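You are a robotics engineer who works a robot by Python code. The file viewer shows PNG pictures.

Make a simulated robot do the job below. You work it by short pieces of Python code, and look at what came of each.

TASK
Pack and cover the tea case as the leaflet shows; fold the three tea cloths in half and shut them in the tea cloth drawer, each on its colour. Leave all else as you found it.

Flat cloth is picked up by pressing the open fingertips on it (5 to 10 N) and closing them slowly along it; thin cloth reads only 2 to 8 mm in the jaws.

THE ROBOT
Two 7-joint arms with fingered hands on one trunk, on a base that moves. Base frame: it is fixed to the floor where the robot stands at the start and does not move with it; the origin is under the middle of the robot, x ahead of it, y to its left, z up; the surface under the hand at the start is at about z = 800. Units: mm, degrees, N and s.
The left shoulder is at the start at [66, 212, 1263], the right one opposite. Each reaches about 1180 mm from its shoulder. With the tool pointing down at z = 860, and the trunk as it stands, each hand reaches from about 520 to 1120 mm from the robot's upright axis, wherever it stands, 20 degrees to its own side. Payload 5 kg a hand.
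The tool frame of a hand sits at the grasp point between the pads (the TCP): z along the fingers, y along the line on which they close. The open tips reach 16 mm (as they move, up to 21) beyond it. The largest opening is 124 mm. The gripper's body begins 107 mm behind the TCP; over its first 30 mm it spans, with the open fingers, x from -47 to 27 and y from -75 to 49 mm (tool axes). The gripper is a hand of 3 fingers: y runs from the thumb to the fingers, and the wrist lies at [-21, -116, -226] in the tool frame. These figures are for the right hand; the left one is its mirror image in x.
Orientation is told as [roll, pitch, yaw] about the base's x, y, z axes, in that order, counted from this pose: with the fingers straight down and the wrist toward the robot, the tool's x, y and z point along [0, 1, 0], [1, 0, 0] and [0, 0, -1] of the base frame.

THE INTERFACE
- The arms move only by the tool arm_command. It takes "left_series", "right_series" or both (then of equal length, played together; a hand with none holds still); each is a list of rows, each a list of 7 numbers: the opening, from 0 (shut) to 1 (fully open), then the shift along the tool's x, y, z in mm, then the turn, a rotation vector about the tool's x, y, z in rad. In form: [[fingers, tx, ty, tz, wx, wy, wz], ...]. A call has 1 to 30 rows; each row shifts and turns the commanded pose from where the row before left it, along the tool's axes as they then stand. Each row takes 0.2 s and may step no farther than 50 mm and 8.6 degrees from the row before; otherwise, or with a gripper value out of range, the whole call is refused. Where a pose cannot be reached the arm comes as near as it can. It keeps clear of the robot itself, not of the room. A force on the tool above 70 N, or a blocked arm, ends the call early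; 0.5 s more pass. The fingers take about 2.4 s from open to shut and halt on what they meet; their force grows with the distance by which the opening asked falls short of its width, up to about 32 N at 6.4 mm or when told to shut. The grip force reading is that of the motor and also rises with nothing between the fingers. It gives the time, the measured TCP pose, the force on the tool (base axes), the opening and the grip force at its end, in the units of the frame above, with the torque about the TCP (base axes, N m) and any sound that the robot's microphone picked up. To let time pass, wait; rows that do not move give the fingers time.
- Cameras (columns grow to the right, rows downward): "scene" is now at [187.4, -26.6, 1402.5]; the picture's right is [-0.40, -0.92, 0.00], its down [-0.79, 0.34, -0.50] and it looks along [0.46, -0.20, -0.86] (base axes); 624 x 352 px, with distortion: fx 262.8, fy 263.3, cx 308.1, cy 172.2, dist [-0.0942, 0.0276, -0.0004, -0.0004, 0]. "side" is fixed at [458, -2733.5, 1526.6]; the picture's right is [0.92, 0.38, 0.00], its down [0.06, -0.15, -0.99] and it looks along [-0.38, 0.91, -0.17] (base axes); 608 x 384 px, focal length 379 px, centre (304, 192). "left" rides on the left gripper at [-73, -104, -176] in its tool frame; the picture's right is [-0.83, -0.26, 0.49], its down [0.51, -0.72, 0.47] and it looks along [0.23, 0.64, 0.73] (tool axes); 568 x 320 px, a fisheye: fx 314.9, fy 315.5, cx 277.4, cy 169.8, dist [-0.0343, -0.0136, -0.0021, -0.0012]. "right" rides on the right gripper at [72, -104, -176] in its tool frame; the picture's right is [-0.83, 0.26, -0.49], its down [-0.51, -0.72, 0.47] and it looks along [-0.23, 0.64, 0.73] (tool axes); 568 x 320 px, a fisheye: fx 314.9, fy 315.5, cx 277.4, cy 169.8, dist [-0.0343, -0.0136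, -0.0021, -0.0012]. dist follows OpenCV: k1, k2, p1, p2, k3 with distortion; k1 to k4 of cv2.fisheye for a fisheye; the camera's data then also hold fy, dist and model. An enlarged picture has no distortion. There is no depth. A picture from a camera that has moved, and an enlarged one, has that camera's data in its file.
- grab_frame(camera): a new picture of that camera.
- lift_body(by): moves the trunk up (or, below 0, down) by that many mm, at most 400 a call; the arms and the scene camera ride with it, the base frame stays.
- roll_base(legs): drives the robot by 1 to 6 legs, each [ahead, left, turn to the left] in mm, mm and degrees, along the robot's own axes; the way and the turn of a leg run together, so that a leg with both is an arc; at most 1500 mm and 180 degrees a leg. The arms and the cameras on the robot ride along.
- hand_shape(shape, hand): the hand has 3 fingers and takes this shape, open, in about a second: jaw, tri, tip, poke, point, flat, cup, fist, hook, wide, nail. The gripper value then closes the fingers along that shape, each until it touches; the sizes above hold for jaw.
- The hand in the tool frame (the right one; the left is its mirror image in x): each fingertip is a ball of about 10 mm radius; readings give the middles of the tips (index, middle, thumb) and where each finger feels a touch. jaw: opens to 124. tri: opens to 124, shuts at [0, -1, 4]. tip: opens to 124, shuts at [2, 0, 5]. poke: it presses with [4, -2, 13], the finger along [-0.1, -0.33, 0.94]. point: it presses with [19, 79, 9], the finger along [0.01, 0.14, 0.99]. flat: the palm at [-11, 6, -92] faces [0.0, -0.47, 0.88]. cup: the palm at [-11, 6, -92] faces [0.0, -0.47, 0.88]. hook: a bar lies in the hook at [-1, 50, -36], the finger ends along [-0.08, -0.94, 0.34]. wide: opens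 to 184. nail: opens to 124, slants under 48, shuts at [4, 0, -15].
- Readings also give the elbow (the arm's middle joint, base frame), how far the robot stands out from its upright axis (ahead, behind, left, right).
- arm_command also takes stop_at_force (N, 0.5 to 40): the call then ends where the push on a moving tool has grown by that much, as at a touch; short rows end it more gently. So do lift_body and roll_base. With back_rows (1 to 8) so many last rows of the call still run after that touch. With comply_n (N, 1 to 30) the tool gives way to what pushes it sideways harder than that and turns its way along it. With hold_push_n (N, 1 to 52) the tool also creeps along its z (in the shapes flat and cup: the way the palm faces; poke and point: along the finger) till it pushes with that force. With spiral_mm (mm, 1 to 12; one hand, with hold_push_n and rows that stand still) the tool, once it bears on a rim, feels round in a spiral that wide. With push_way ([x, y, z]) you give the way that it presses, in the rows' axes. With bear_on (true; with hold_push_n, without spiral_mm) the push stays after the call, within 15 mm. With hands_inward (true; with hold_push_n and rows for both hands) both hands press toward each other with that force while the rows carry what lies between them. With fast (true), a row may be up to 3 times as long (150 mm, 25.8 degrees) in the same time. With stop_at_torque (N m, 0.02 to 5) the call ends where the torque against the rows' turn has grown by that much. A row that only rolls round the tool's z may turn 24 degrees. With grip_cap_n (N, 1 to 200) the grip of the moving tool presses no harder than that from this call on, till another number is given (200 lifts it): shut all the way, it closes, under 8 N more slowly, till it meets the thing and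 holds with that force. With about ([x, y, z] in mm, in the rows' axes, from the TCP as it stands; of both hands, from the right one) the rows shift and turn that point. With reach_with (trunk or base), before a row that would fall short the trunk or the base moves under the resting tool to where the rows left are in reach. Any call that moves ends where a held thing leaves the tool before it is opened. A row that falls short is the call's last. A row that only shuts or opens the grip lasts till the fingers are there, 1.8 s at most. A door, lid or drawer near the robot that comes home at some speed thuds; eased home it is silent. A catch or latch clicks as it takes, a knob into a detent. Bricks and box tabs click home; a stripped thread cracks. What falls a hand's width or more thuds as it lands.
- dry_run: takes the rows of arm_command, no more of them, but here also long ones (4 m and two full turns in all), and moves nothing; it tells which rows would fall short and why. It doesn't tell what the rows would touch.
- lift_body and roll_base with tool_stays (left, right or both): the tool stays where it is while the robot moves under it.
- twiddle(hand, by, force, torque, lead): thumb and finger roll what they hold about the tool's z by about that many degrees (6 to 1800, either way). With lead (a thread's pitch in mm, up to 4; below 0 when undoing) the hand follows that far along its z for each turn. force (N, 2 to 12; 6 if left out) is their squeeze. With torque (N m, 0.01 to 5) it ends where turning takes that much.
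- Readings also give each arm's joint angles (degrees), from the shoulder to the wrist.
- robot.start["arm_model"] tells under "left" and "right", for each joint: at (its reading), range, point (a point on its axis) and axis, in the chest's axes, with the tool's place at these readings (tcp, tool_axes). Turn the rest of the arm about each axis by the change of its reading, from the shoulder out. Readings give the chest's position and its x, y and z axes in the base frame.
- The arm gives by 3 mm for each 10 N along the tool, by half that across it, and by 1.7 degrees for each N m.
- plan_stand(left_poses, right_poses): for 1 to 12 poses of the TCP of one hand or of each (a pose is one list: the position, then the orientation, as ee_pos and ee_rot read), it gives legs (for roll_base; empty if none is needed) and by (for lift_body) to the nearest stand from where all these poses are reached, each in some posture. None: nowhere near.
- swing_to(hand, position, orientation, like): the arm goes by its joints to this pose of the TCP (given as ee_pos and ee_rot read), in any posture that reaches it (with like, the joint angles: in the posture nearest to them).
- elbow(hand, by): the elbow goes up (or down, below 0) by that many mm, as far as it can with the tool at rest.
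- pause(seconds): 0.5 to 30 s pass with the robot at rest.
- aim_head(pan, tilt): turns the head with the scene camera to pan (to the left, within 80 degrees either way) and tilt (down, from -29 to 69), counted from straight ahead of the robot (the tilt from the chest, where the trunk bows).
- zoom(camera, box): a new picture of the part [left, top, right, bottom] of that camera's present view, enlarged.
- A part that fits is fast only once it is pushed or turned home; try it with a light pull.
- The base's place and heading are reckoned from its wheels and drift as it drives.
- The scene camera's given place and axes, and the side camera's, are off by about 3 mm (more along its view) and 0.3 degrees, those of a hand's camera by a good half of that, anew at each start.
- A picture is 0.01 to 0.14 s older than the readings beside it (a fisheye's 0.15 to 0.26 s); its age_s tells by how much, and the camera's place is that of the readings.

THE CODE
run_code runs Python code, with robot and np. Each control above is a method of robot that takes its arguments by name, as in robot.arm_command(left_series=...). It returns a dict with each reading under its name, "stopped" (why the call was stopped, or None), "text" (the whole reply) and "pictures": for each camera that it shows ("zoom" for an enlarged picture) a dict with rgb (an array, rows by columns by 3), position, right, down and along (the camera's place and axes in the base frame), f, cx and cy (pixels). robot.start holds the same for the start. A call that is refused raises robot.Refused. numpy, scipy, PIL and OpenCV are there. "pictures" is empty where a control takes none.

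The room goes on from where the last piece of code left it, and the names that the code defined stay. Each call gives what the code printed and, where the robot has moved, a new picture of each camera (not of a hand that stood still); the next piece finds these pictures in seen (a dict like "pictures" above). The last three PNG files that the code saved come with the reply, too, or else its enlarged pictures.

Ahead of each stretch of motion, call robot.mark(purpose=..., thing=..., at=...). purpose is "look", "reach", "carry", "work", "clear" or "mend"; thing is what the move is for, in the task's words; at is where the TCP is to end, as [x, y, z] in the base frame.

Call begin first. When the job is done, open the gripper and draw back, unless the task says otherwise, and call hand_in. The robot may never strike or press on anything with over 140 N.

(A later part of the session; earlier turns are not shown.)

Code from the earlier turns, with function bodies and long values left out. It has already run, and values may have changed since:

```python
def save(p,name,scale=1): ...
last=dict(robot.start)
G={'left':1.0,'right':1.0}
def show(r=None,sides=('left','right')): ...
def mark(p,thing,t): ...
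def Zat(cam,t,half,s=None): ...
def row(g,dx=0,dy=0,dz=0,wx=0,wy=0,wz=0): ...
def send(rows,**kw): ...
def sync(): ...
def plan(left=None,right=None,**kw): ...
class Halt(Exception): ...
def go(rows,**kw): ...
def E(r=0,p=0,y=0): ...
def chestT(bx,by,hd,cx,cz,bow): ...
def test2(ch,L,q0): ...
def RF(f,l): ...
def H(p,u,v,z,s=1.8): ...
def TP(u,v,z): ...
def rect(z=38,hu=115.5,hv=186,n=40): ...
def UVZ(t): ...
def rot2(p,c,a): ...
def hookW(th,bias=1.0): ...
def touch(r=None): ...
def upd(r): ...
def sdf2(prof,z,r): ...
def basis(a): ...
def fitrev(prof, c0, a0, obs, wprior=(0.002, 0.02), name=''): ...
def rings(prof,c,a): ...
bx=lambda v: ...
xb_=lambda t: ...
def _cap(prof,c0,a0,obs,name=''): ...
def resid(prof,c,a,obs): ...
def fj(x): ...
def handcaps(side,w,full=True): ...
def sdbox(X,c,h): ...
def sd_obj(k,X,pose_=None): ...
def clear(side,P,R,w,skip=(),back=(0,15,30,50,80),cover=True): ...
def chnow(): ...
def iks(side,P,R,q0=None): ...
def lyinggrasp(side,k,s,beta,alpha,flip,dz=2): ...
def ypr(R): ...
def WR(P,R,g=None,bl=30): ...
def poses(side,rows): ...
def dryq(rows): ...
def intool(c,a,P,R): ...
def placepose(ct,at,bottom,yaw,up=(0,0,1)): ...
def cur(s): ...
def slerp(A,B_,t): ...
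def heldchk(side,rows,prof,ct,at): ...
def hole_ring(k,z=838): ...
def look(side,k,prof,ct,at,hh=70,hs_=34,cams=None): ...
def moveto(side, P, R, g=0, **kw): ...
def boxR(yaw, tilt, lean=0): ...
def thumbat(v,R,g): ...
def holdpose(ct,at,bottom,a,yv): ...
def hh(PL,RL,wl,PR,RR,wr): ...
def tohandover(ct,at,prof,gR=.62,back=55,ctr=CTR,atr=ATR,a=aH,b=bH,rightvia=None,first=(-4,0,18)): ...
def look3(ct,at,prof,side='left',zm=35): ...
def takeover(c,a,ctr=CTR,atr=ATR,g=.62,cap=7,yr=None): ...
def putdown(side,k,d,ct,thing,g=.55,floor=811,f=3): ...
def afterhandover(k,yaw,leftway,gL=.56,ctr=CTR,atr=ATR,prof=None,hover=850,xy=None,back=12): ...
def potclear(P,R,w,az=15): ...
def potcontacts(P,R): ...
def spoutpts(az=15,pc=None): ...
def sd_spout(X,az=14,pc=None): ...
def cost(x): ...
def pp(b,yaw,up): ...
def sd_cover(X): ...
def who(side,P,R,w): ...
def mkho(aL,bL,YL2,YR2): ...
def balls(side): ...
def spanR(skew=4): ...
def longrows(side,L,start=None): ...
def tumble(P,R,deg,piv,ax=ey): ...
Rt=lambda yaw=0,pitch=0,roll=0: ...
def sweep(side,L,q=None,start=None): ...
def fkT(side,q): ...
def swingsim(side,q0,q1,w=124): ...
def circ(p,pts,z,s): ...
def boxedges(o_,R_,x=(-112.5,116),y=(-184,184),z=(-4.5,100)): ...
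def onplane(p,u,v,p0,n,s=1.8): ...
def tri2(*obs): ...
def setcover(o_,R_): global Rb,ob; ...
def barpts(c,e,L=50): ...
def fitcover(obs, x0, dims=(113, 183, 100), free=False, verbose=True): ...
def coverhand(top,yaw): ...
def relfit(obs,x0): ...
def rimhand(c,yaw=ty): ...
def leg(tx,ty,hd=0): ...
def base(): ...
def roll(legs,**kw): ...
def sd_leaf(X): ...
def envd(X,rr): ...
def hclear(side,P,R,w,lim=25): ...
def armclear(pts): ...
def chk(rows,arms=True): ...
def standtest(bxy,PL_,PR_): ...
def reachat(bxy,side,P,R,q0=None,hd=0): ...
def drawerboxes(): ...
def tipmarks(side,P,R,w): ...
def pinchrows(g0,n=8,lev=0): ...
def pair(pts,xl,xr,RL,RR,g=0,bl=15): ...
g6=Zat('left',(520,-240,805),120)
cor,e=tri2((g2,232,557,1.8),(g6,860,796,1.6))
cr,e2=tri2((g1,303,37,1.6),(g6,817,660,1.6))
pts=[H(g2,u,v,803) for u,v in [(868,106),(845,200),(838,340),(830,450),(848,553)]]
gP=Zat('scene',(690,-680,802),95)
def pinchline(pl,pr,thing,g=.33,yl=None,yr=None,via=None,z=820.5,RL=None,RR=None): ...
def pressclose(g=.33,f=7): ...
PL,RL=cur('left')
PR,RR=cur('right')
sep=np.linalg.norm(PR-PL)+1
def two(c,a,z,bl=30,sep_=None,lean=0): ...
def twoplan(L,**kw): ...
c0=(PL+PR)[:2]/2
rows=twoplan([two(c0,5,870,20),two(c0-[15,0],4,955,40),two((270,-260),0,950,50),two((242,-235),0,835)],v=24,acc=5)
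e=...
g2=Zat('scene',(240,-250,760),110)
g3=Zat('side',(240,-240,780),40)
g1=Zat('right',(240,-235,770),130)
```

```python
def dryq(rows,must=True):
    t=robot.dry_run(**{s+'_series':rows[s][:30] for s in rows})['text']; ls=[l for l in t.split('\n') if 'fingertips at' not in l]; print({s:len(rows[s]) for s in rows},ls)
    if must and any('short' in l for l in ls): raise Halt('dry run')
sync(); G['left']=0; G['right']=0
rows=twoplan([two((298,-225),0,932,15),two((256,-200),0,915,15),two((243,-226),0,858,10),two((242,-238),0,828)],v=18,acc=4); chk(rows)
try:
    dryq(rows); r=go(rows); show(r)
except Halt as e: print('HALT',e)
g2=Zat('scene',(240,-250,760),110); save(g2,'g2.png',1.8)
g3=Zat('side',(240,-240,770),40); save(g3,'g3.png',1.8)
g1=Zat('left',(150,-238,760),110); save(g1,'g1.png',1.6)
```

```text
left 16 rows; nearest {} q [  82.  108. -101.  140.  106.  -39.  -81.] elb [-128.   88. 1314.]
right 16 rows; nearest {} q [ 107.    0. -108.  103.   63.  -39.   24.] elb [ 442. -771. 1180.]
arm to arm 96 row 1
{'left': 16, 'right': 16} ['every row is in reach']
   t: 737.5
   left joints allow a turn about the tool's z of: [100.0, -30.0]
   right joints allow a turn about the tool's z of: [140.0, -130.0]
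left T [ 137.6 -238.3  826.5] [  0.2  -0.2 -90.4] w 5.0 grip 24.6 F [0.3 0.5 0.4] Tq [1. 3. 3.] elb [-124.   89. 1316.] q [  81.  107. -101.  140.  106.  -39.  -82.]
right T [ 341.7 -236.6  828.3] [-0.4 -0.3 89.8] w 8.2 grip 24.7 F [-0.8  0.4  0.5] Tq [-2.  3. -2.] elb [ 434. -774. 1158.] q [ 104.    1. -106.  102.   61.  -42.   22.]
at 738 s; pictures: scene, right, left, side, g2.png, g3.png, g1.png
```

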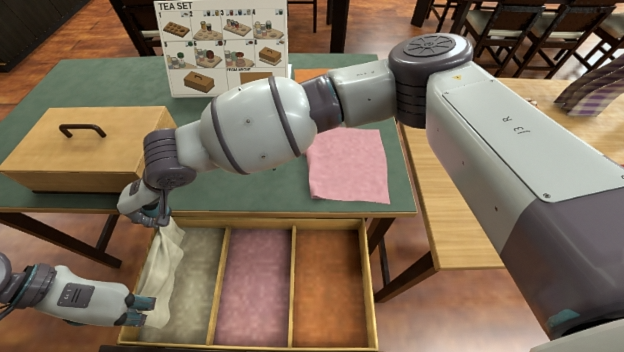

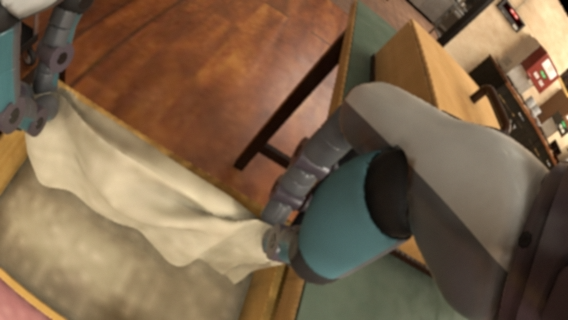

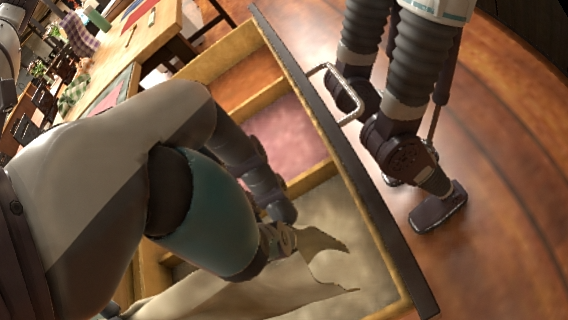

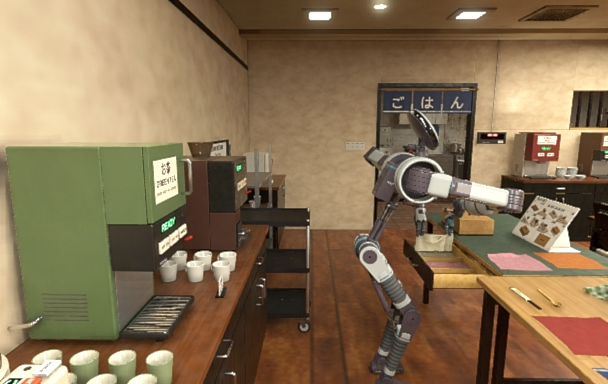

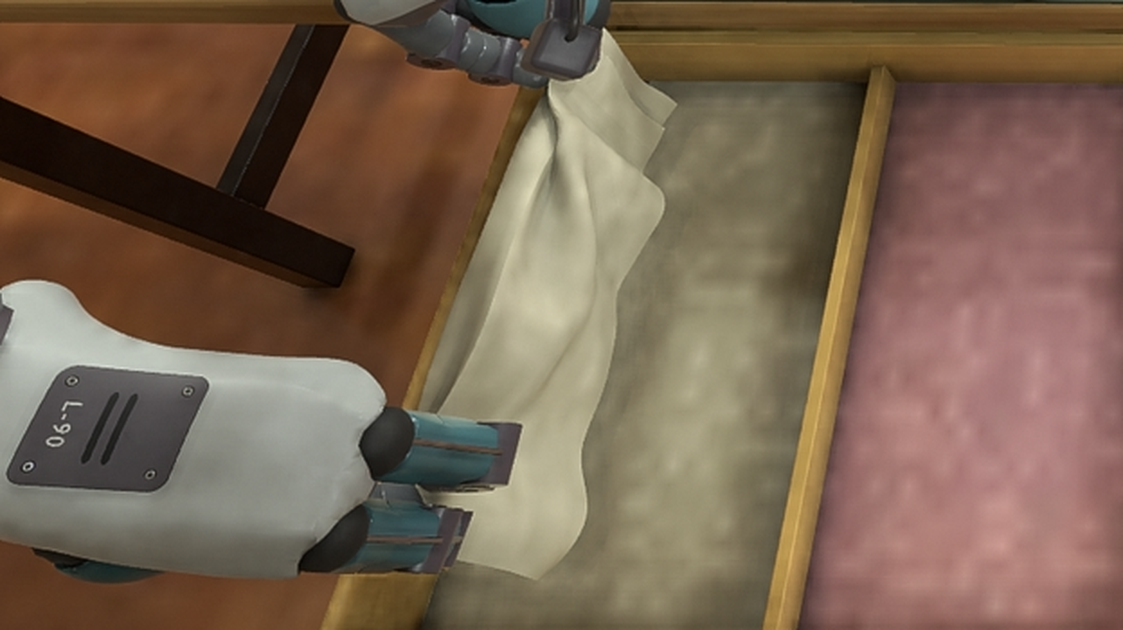

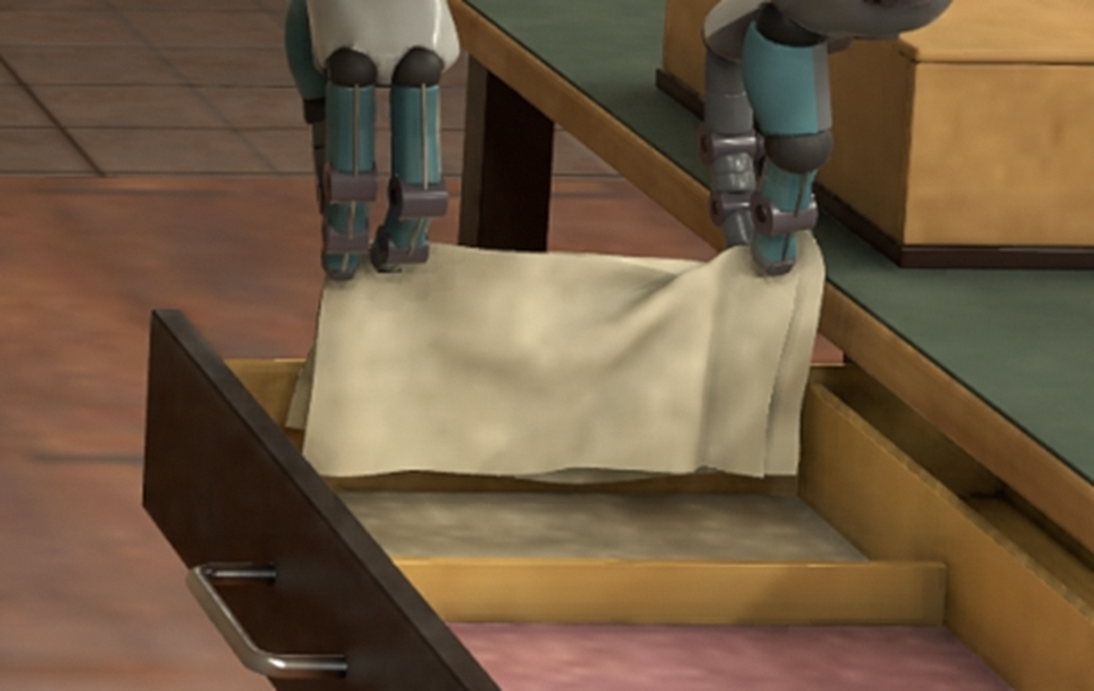

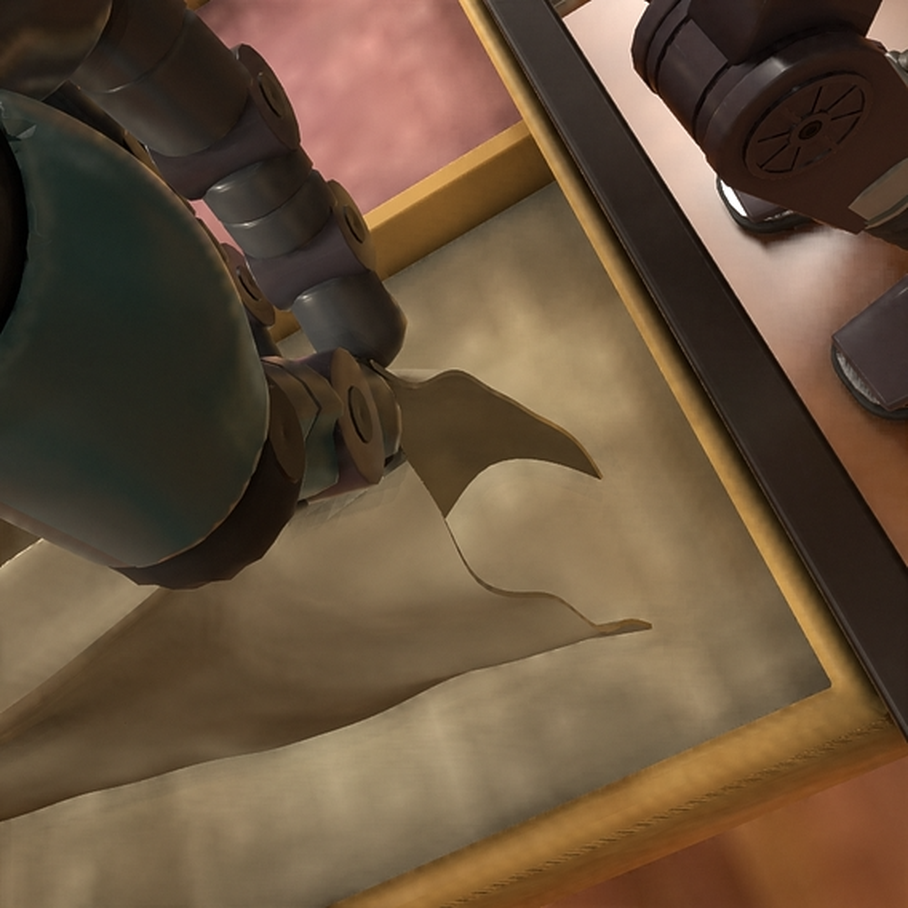

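```python
sync(); G['left']=0; G['right']=0; sep=206.5
rows=twoplan([two((242,-206),0,790,6),two((242,-216),0,778,8),two((242,-245),0,762,15),two((242,-292),0,712,10),two((242,-303),0,697)],v=11,acc=3); chk(rows)
mark('work','cream tea cloth',(139,-303,695))
try:
    dryq(rows); r=go(rows); show(r); touch()
except Halt as e: print('HALT',e)
g2=Zat('scene',(240,-260,690),110); save(g2,'g2.png',1.8)
g3=Zat('right',(270,-260,680),140); save(g3,'g3.png',1.6)
g1=Zat('left',(150,-260,680),130); save(g1,'g1.png',1.6)
```

```text
left 21 rows; nearest {'dfront': (22.0, 20), 'dfloor': (10.0, 21), 'div1': (11.0, 21)} q [  75.   88. -111.  133.   81.  -23.  -61.] elb [  -3.   98. 1220.]
right 21 rows; nearest {'table': (7.7, 21), 'dback': (20.0, 21), 'dfloor': (10.0, 21)} q [  95.    7. -113.  100.   53.  -34.   19.] elb [ 414. -828. 1086.]
arm to arm 109 row 1
{'left': 21, 'right': 21} ['every row is in reach']
   t: 742.5
   left joints allow a turn about the tool's z of: [200.0, -10.0]
   right joints allow a turn about the tool's z of: [110.0, -180.0]
left T [ 142.2 -304.2  696.7] [  0.1  -0.1 -89.8] w 5.0 grip 25.1 F [ 0.9  0.3 -0.2] Tq [-2.  2.  0.] elb [  -2.   98. 1221.] q [  73.   88. -109.  133.   81.  -23.  -61.]
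right T [ 348.2 -303.9  697.1] [ 0.  0. 90.] w 8.2 grip 24.7 F [-0.2  0.5 -0.7] Tq [-2. -0.  0.] elb [ 408. -835. 1072.] q [  93.    8. -110.  100.   54.  -36.   16.]
left touch None
right touch None
at 743 s; pictures: scene, right, left, side, g2.png, g3.png, g1.png
```

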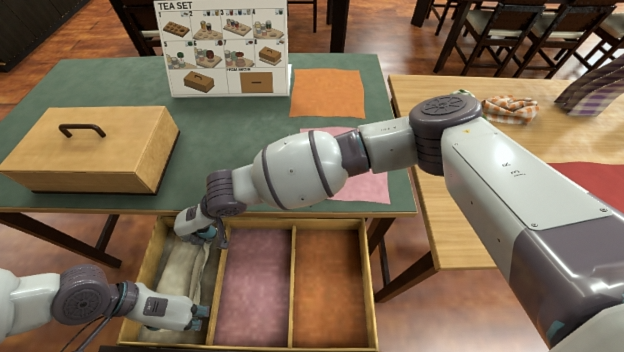

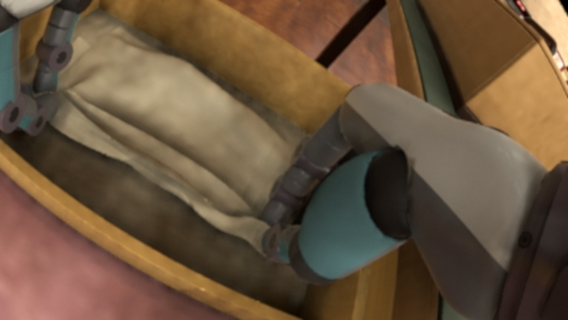

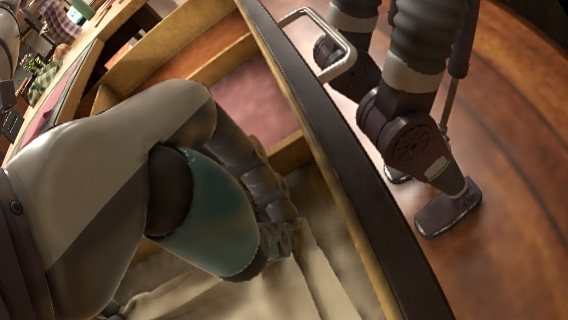

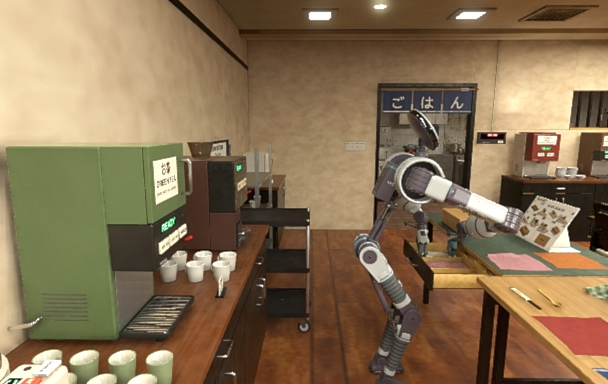

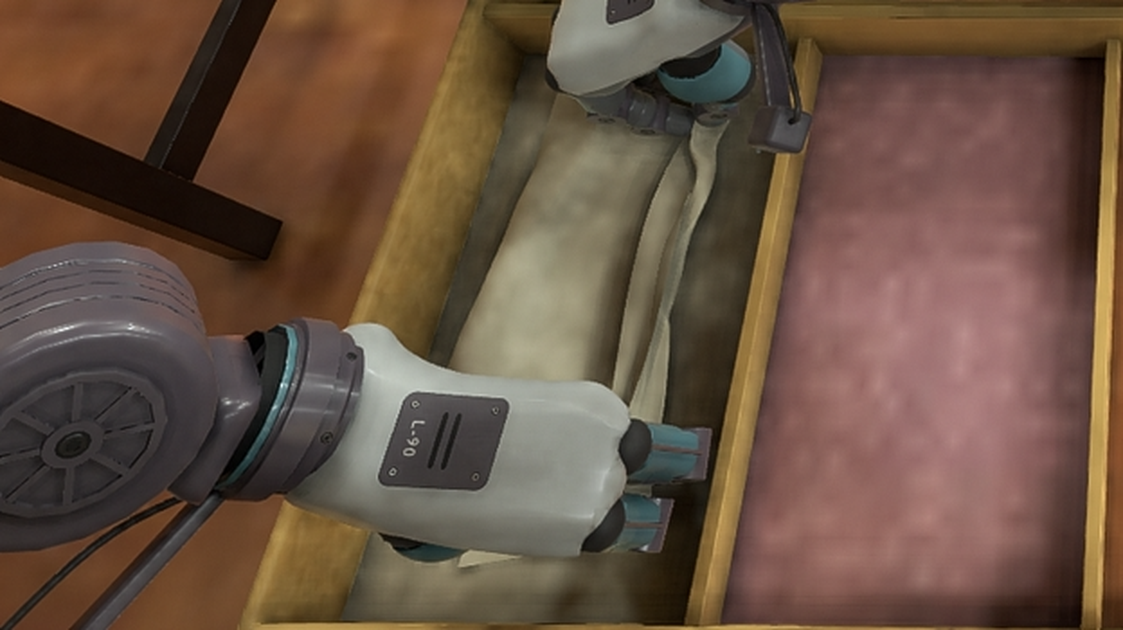

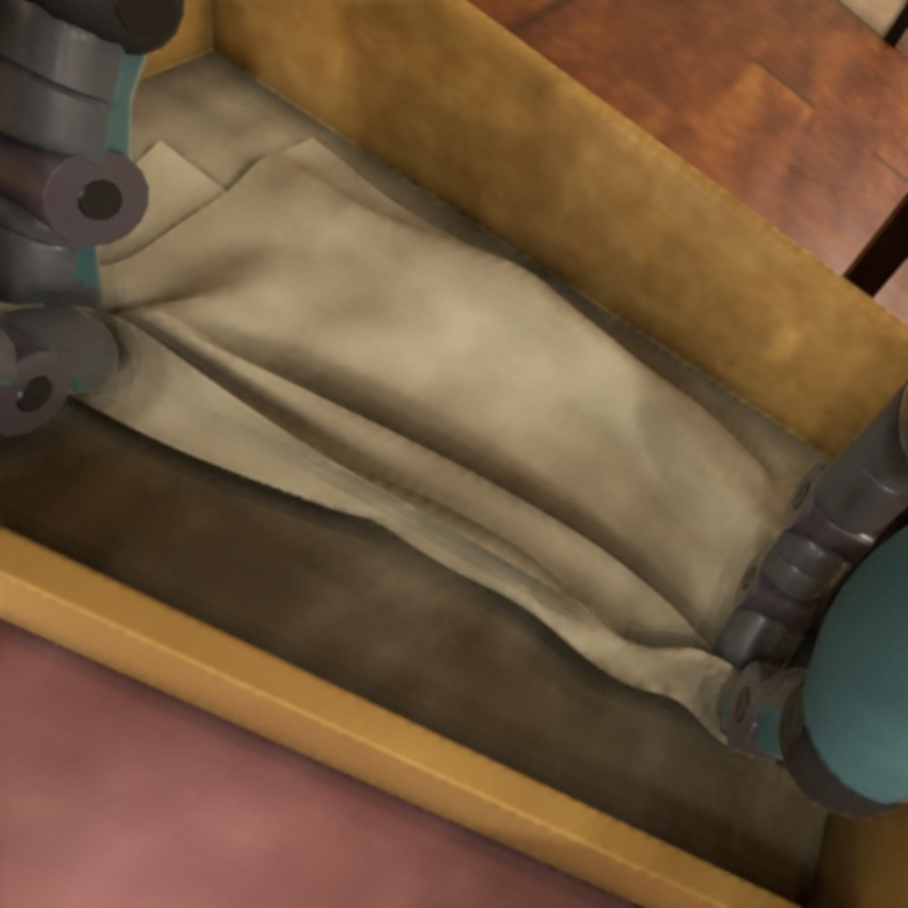

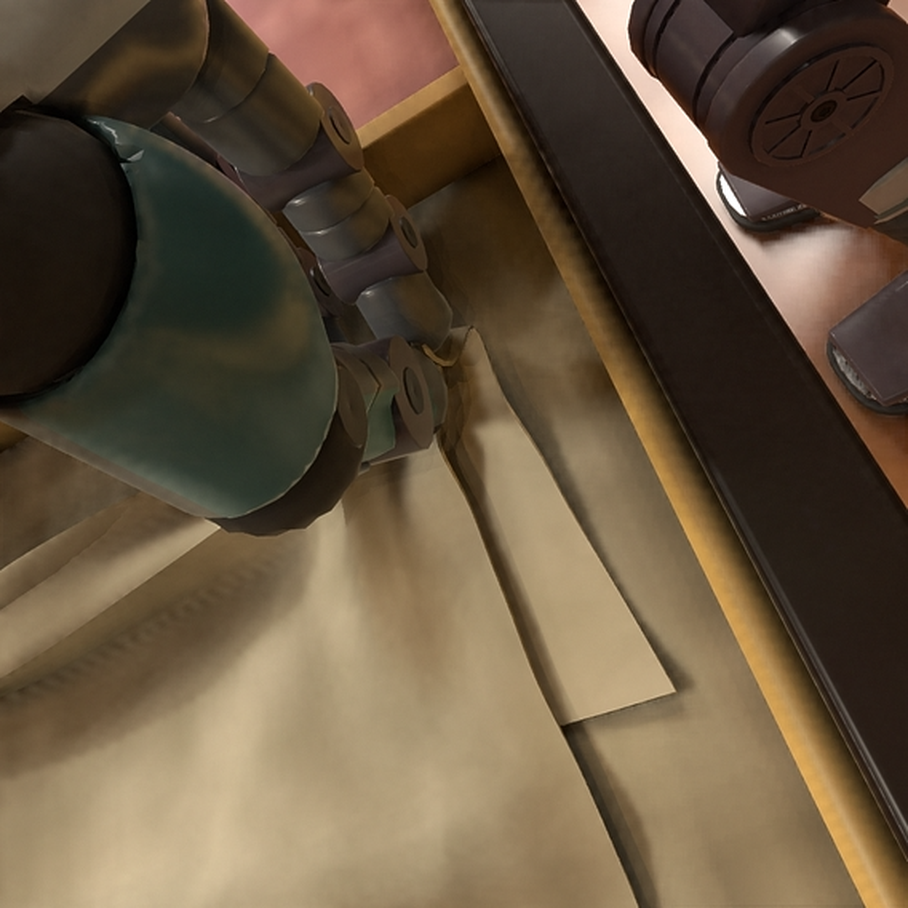

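```python
print('lower near corner',tri2((g1,678,692,1.6),(g3,160,141,1.6),(g2,458,567,1.8)))
print('upper near corner',H(g3,312,138,674,1.6),H(g3,312,138,680,1.6))
print('upper edge',[H(g3,u,v,675,1.6).round().tolist() for u,v in [(440,230),(530,275),(640,370),(760,465),(790,505)]])
print('scene edge',[H(g2,u,v,675).round().tolist() for u,v in [(452,360),(490,265),(530,175),(553,100)]])
print('floor corners',H(g3,215,53,672,1.6),H(g2,520,55,672),H(g2,345,620,672))
g4=Zat('scene',(350,-240,680),45); save(g4,'g2.png',1.8)
g5=Zat('left',(150,-215,675),110); save(g5,'g1.png',1.6)
g6=Zat('right',(345,-250,680),90); save(g6,'g3.png',1.6)
```

```text
lower near corner (array([ 113.5, -225. ,  680.6]), np.float64(4.403330836832688))
upper near corner [ 131.7 -175.9  674. ] [ 136.1 -182.8  680. ]
upper edge [[184.0, -181.0, 675.0], [217.0, -174.0, 675.0], [271.0, -185.0, 675.0], [331.0, -194.0, 675.0], [349.0, -204.0, 675.0]]
scene edge [[212.0, -185.0, 675.0], [263.0, -190.0, 675.0], [315.0, -197.0, 675.0], [362.0, -198.0, 675.0]]
floor corners [  88.  -163.9  672. ] [ 392.4 -166.   672. ] [  92.8 -170.6  672. ]
at 743 s; pictures: g2.png, g1.png, g3.png
```

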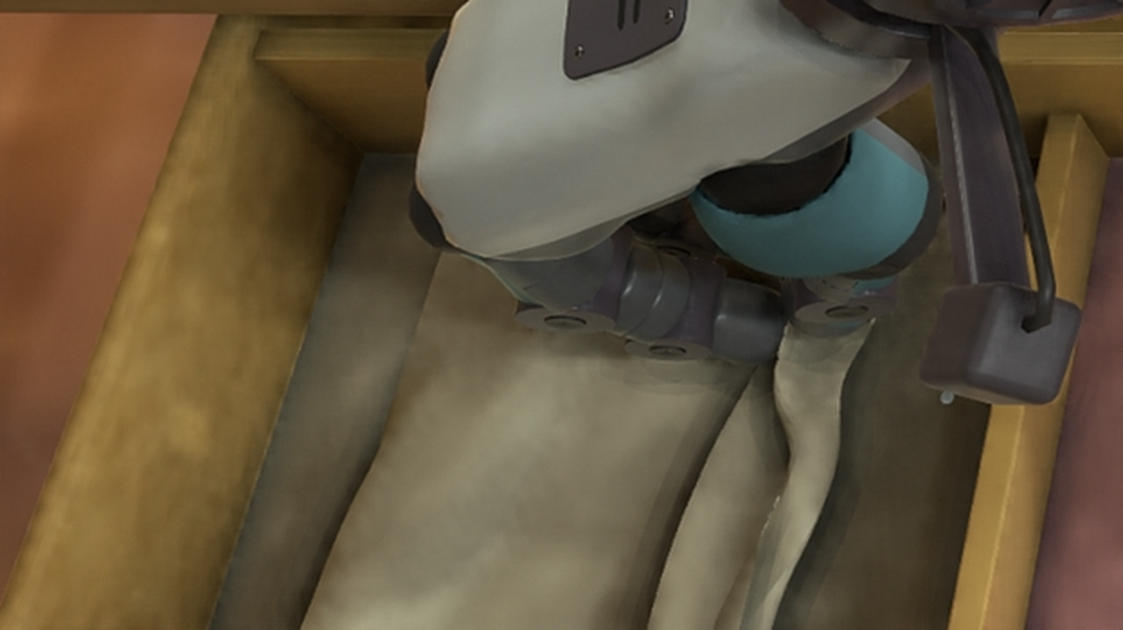

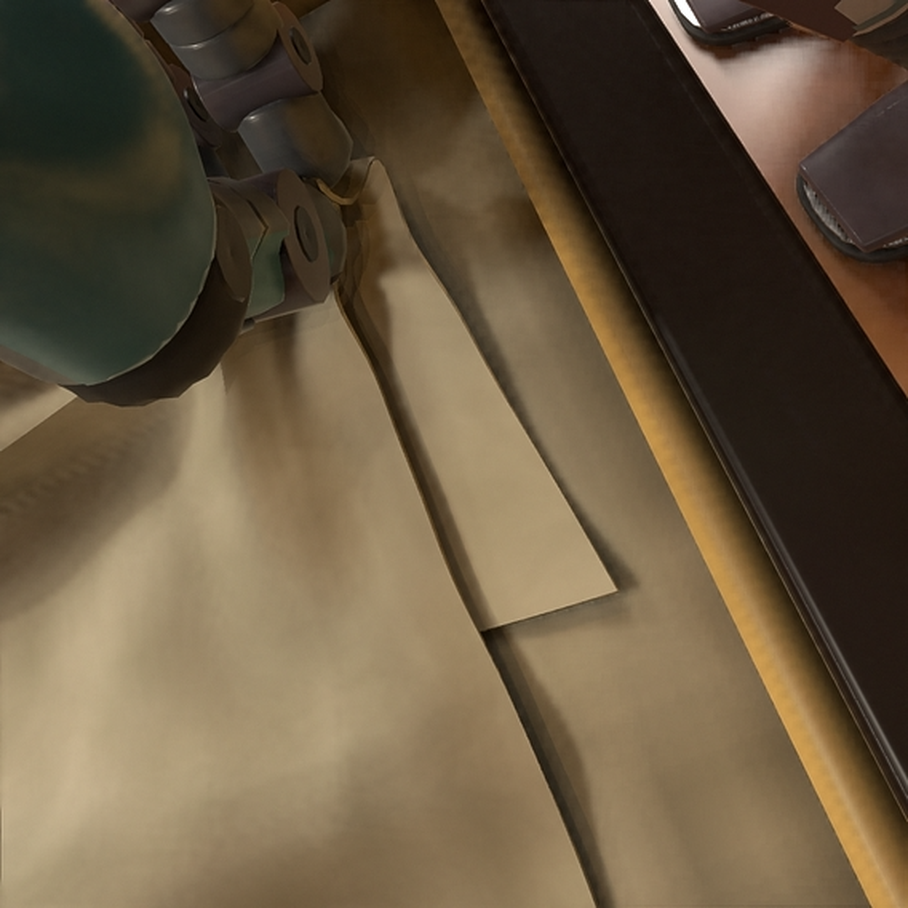

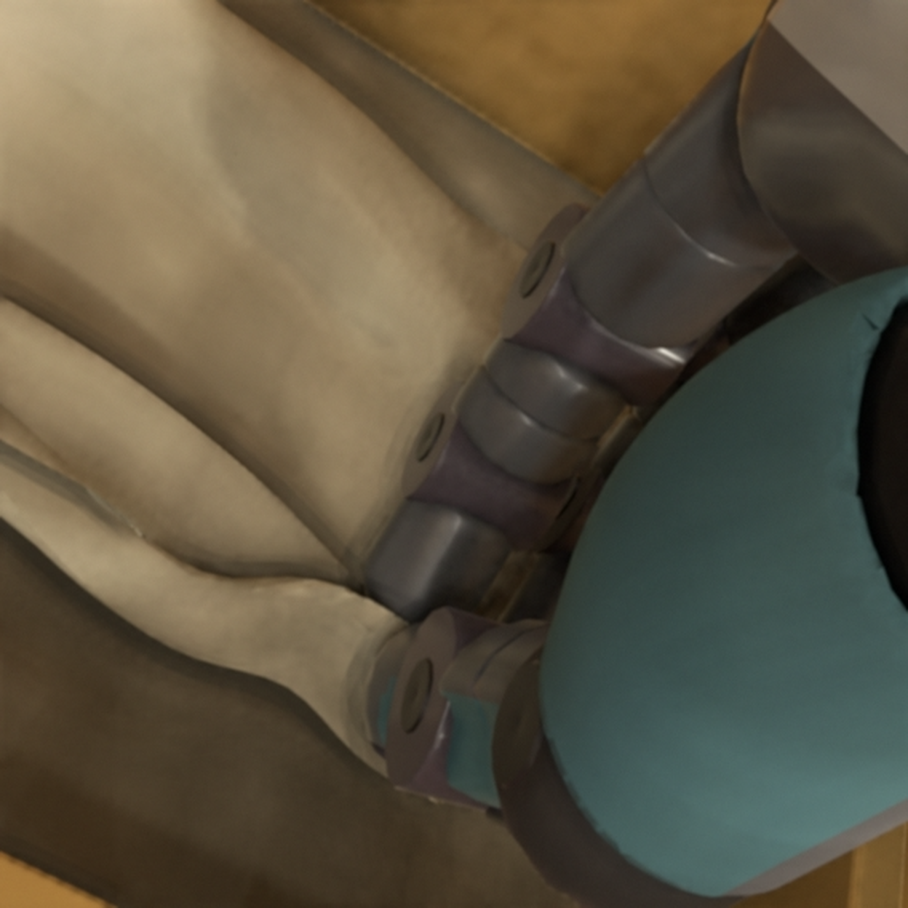

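```python
sync(); G['left']=0; G['right']=0
rows=twoplan([two((244,-312),0,708,5),two((244,-326),0,714)],v=7,acc=3); chk(rows)
try:
    dryq(rows); r=go(rows); show(r); touch()
except Halt as e: print('HALT',e)
g2=Zat('scene',(240,-260,690),110); save(g2,'g2.png',1.8)
g3=Zat('right',(250,-260,680),140); save(g3,'g3.png',1.6)
g1=Zat('left',(150,-270,680),130); save(g1,'g1.png',1.6)
```

```text
left 7 rows; nearest {'div1': (6.4, 7), 'dfloor': (11.5, 1), 'dfront': (24.7, 4)} q [  74.   87. -108.  136.   74.  -24.  -52.] elb [   4.   98. 1216.]
right 7 rows; nearest {'table': (5.0, 1), 'dback': (17.4, 1), 'dfloor': (11.9, 1), 'div1': (9.7, 7)} q [  94.   11. -110.  103.   54.  -37.   16.] elb [ 409. -859. 1082.]
arm to arm 111 row 1
{'left': 7, 'right': 7} ['every row is in reach']
   t: 744.2
   left joints allow a turn about the tool's z of: [180.0, -10.0]
   right joints allow a turn about the tool's z of: [110.0, -180.0]
left T [ 138.1 -325.6  715.2] [  0.1  -0.1 -89.8] w 5.0 grip 24.9 F [ 0.8 -0.2 -0.1] Tq [-4. -1.  0.] elb [   0.   99. 1214.] q [  73.   88. -108.  136.   74.  -24.  -52.]
right T [ 345.6 -326.   715.4] [ 0.  -0.1 90. ] w 8.2 grip 25.3 F [ 0.1  0.6 -0.7] Tq [-4.  2.  2.] elb [ 406. -862. 1081.] q [  94.   11. -109.  104.   54.  -38.   16.]
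left touch None
right touch None
at 744 s; pictures: scene, right, left, side, g2.png, g3.png, g1.png
```

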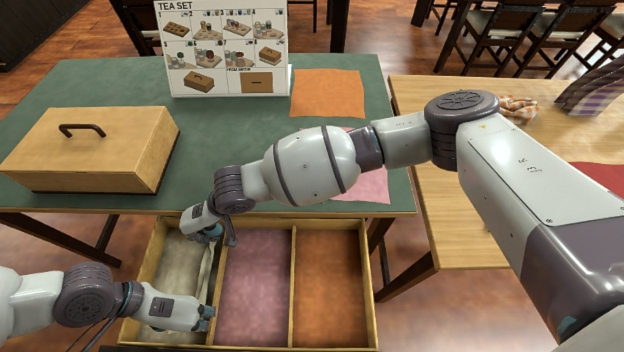

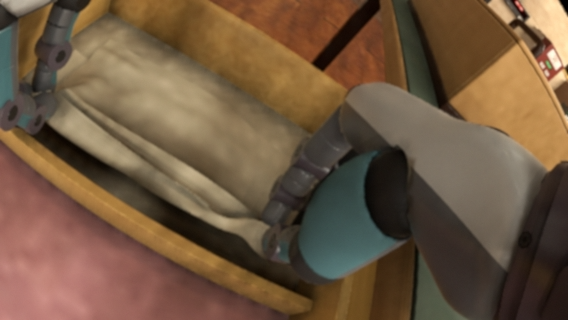

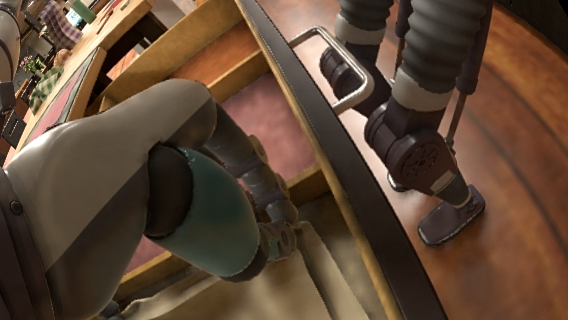

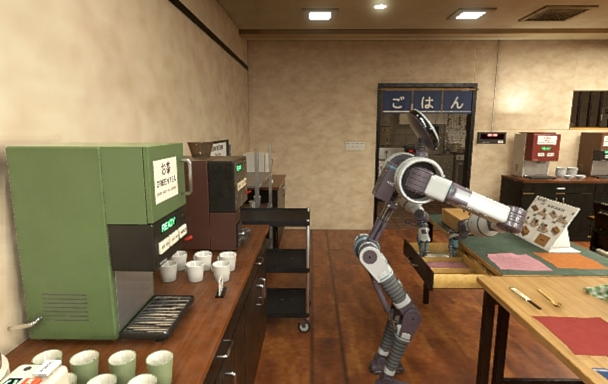

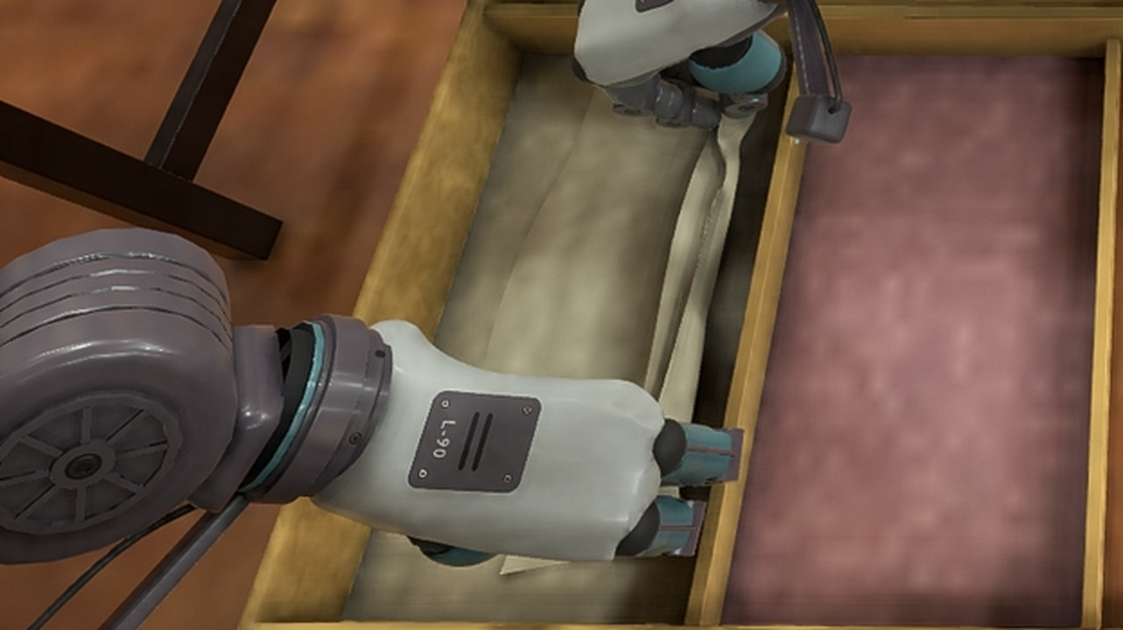

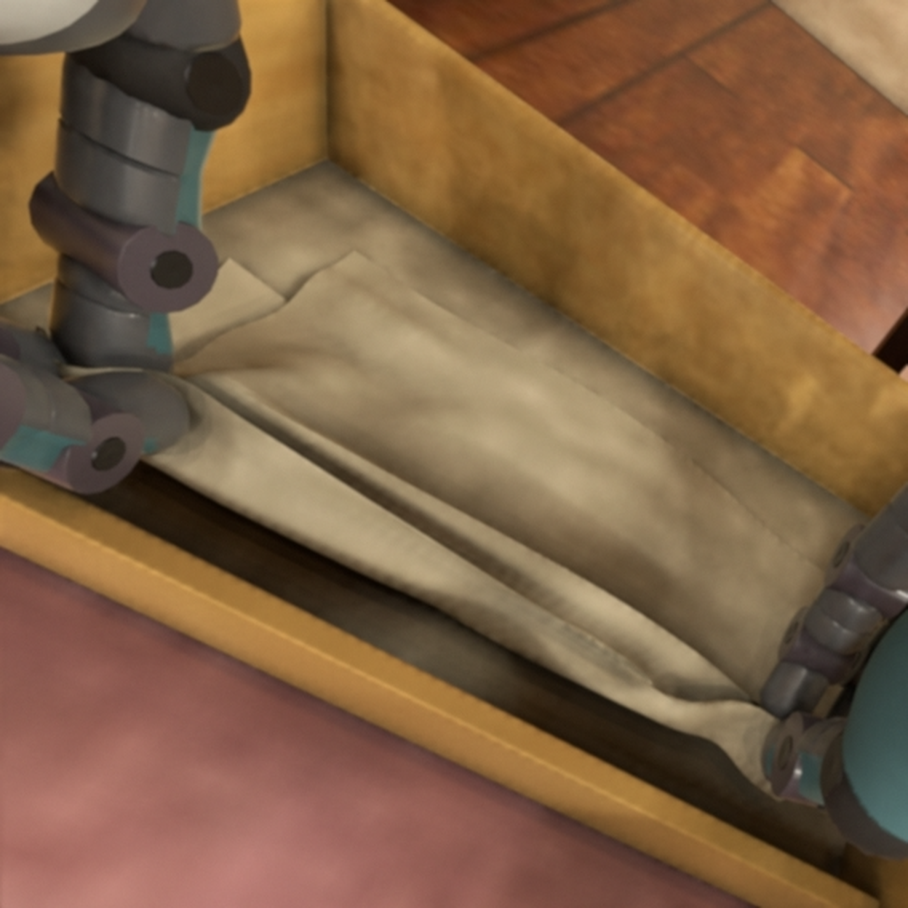

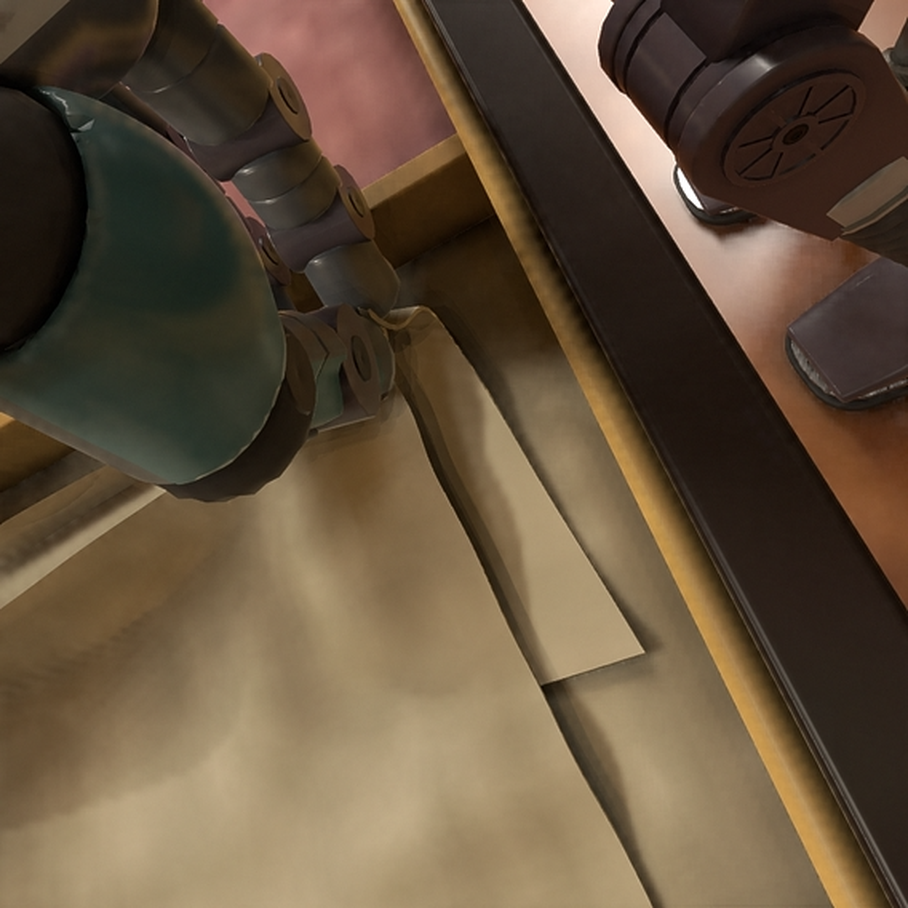

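```python
print('lower near corner',tri2((g1,645,654,1.6),(g3,230,258,1.6),(g2,500,575,1.8)),H(g3,230,258,677,1.6),H(g1,645,654,677,1.6))
print('upper near corner',H(g3,356,252,677,1.6),H(g3,356,252,682,1.6))
print('upper edge',[H(g3,u,v,678,1.6).round().tolist() for u,v in [(420,293),(550,367),(690,458),(765,525),(820,568)]])
print('scene edge',[H(g2,u,v,678).round().tolist() for u,v in [(487,360),(515,262),(570,160),(595,88)]])
print('floor corner',tri2((g3,328,160,1.6),(g2,345,620,1.8)),H(g3,328,160,677,1.6),H(g2,520,55,677))
g5=Zat('left',(140,-215,677),80); save(g5,'g1.png',1.6)
g6=Zat('right',(140,-250,685),50); save(g6,'g3.png',1.6)
g4=Zat('scene',(330,-270,685),50); save(g4,'g2.png',1.8)
```

```text
lower near corner (array([ 109.7, -248.5,  681.4]), np.float64(3.834610406431302)) [ 107.7 -244.2  677. ] [ 107.3 -251.1  677. ]
upper near corner [ 127.3 -208.2  677. ] [ 130.8 -213.4  682. ]
upper edge [[154.0, -209.0, 678.0], [207.0, -205.0, 678.0], [274.0, -205.0, 678.0], [317.0, -216.0, 678.0], [348.0, -220.0, 678.0]]
scene edge [[212.0, -206.0, 678.0], [264.0, -206.0, 678.0], [323.0, -221.0, 678.0], [368.0, -223.0, 678.0]]
floor corner (array([  92.8, -174.9,  679.6]), np.float64(0.013893643887314712)) [  90.6 -171.8  677. ] [ 390.4 -168.9  677. ]
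at 744 s; pictures: g1.png, g3.png, g2.png
```

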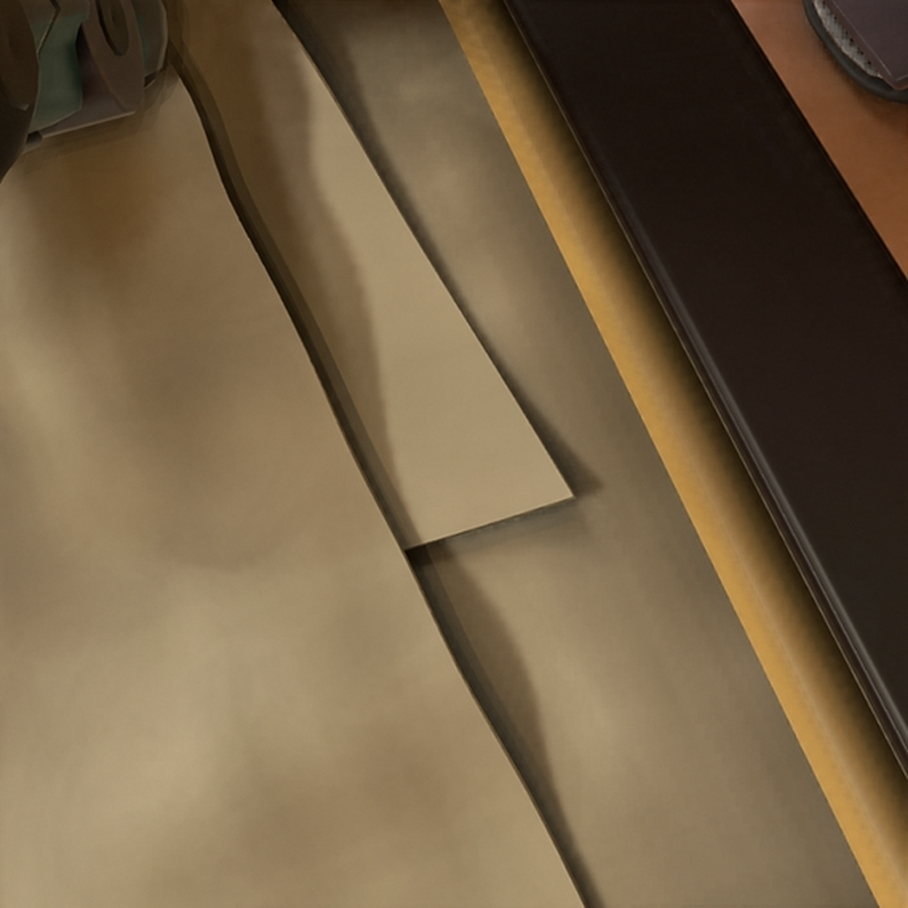

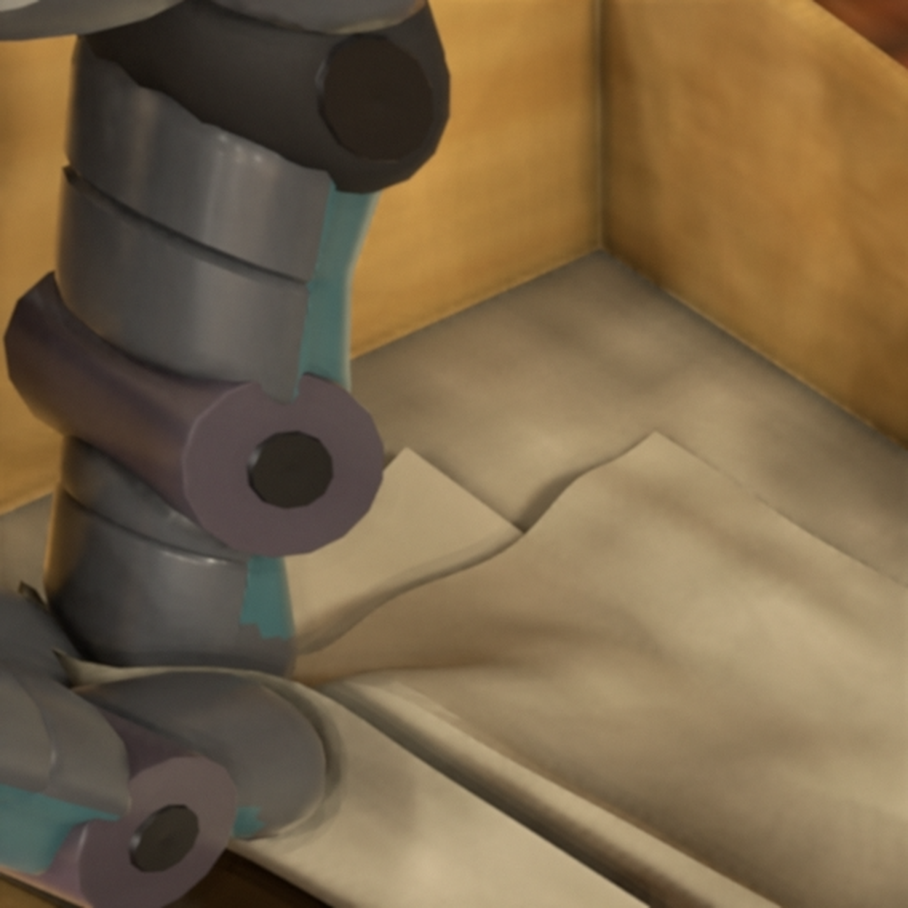

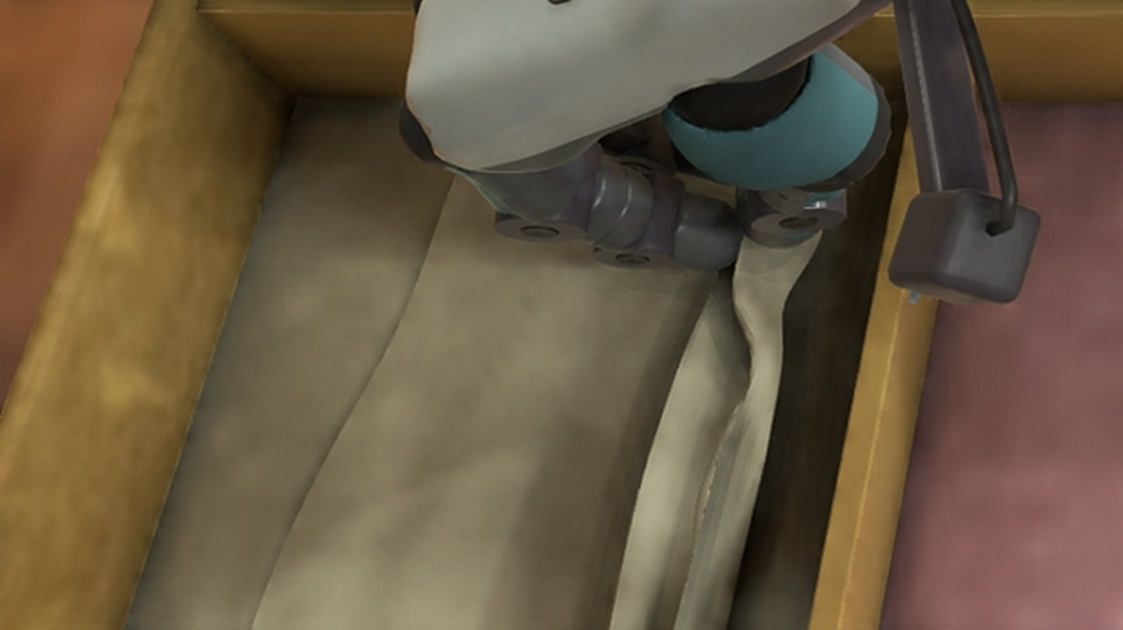

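```python
ps=robot.grab_frame(camera='scene')['pictures']['scene']; save(ps,'s.png',1.8)
pl_=robot.grab_frame(camera='left')['pictures']['left']; save(pl_,'l.png',1.6)
pr_=robot.grab_frame(camera='right')['pictures']['right']; save(pr_,'r.png',1.6)
show()
```

```text
left T [ 138.1 -325.6  715.2] [  0.1  -0.1 -89.8] w 5.0 grip 24.9 F [ 0.8 -0.2 -0.1] Tq [-4. -1.  0.] elb [   0.   99. 1214.] q [  73.   88. -108.  136.   74.  -24.  -52.]
right T [ 345.6 -326.   715.4] [ 0.  -0.1 90. ] w 8.2 grip 25.3 F [ 0.1  0.6 -0.7] Tq [-4.  2.  2.] elb [ 406. -862. 1081.] q [  94.   11. -109.  104.   54.  -38.   16.]
at 744 s; pictures: s.png, l.png, r.png
```

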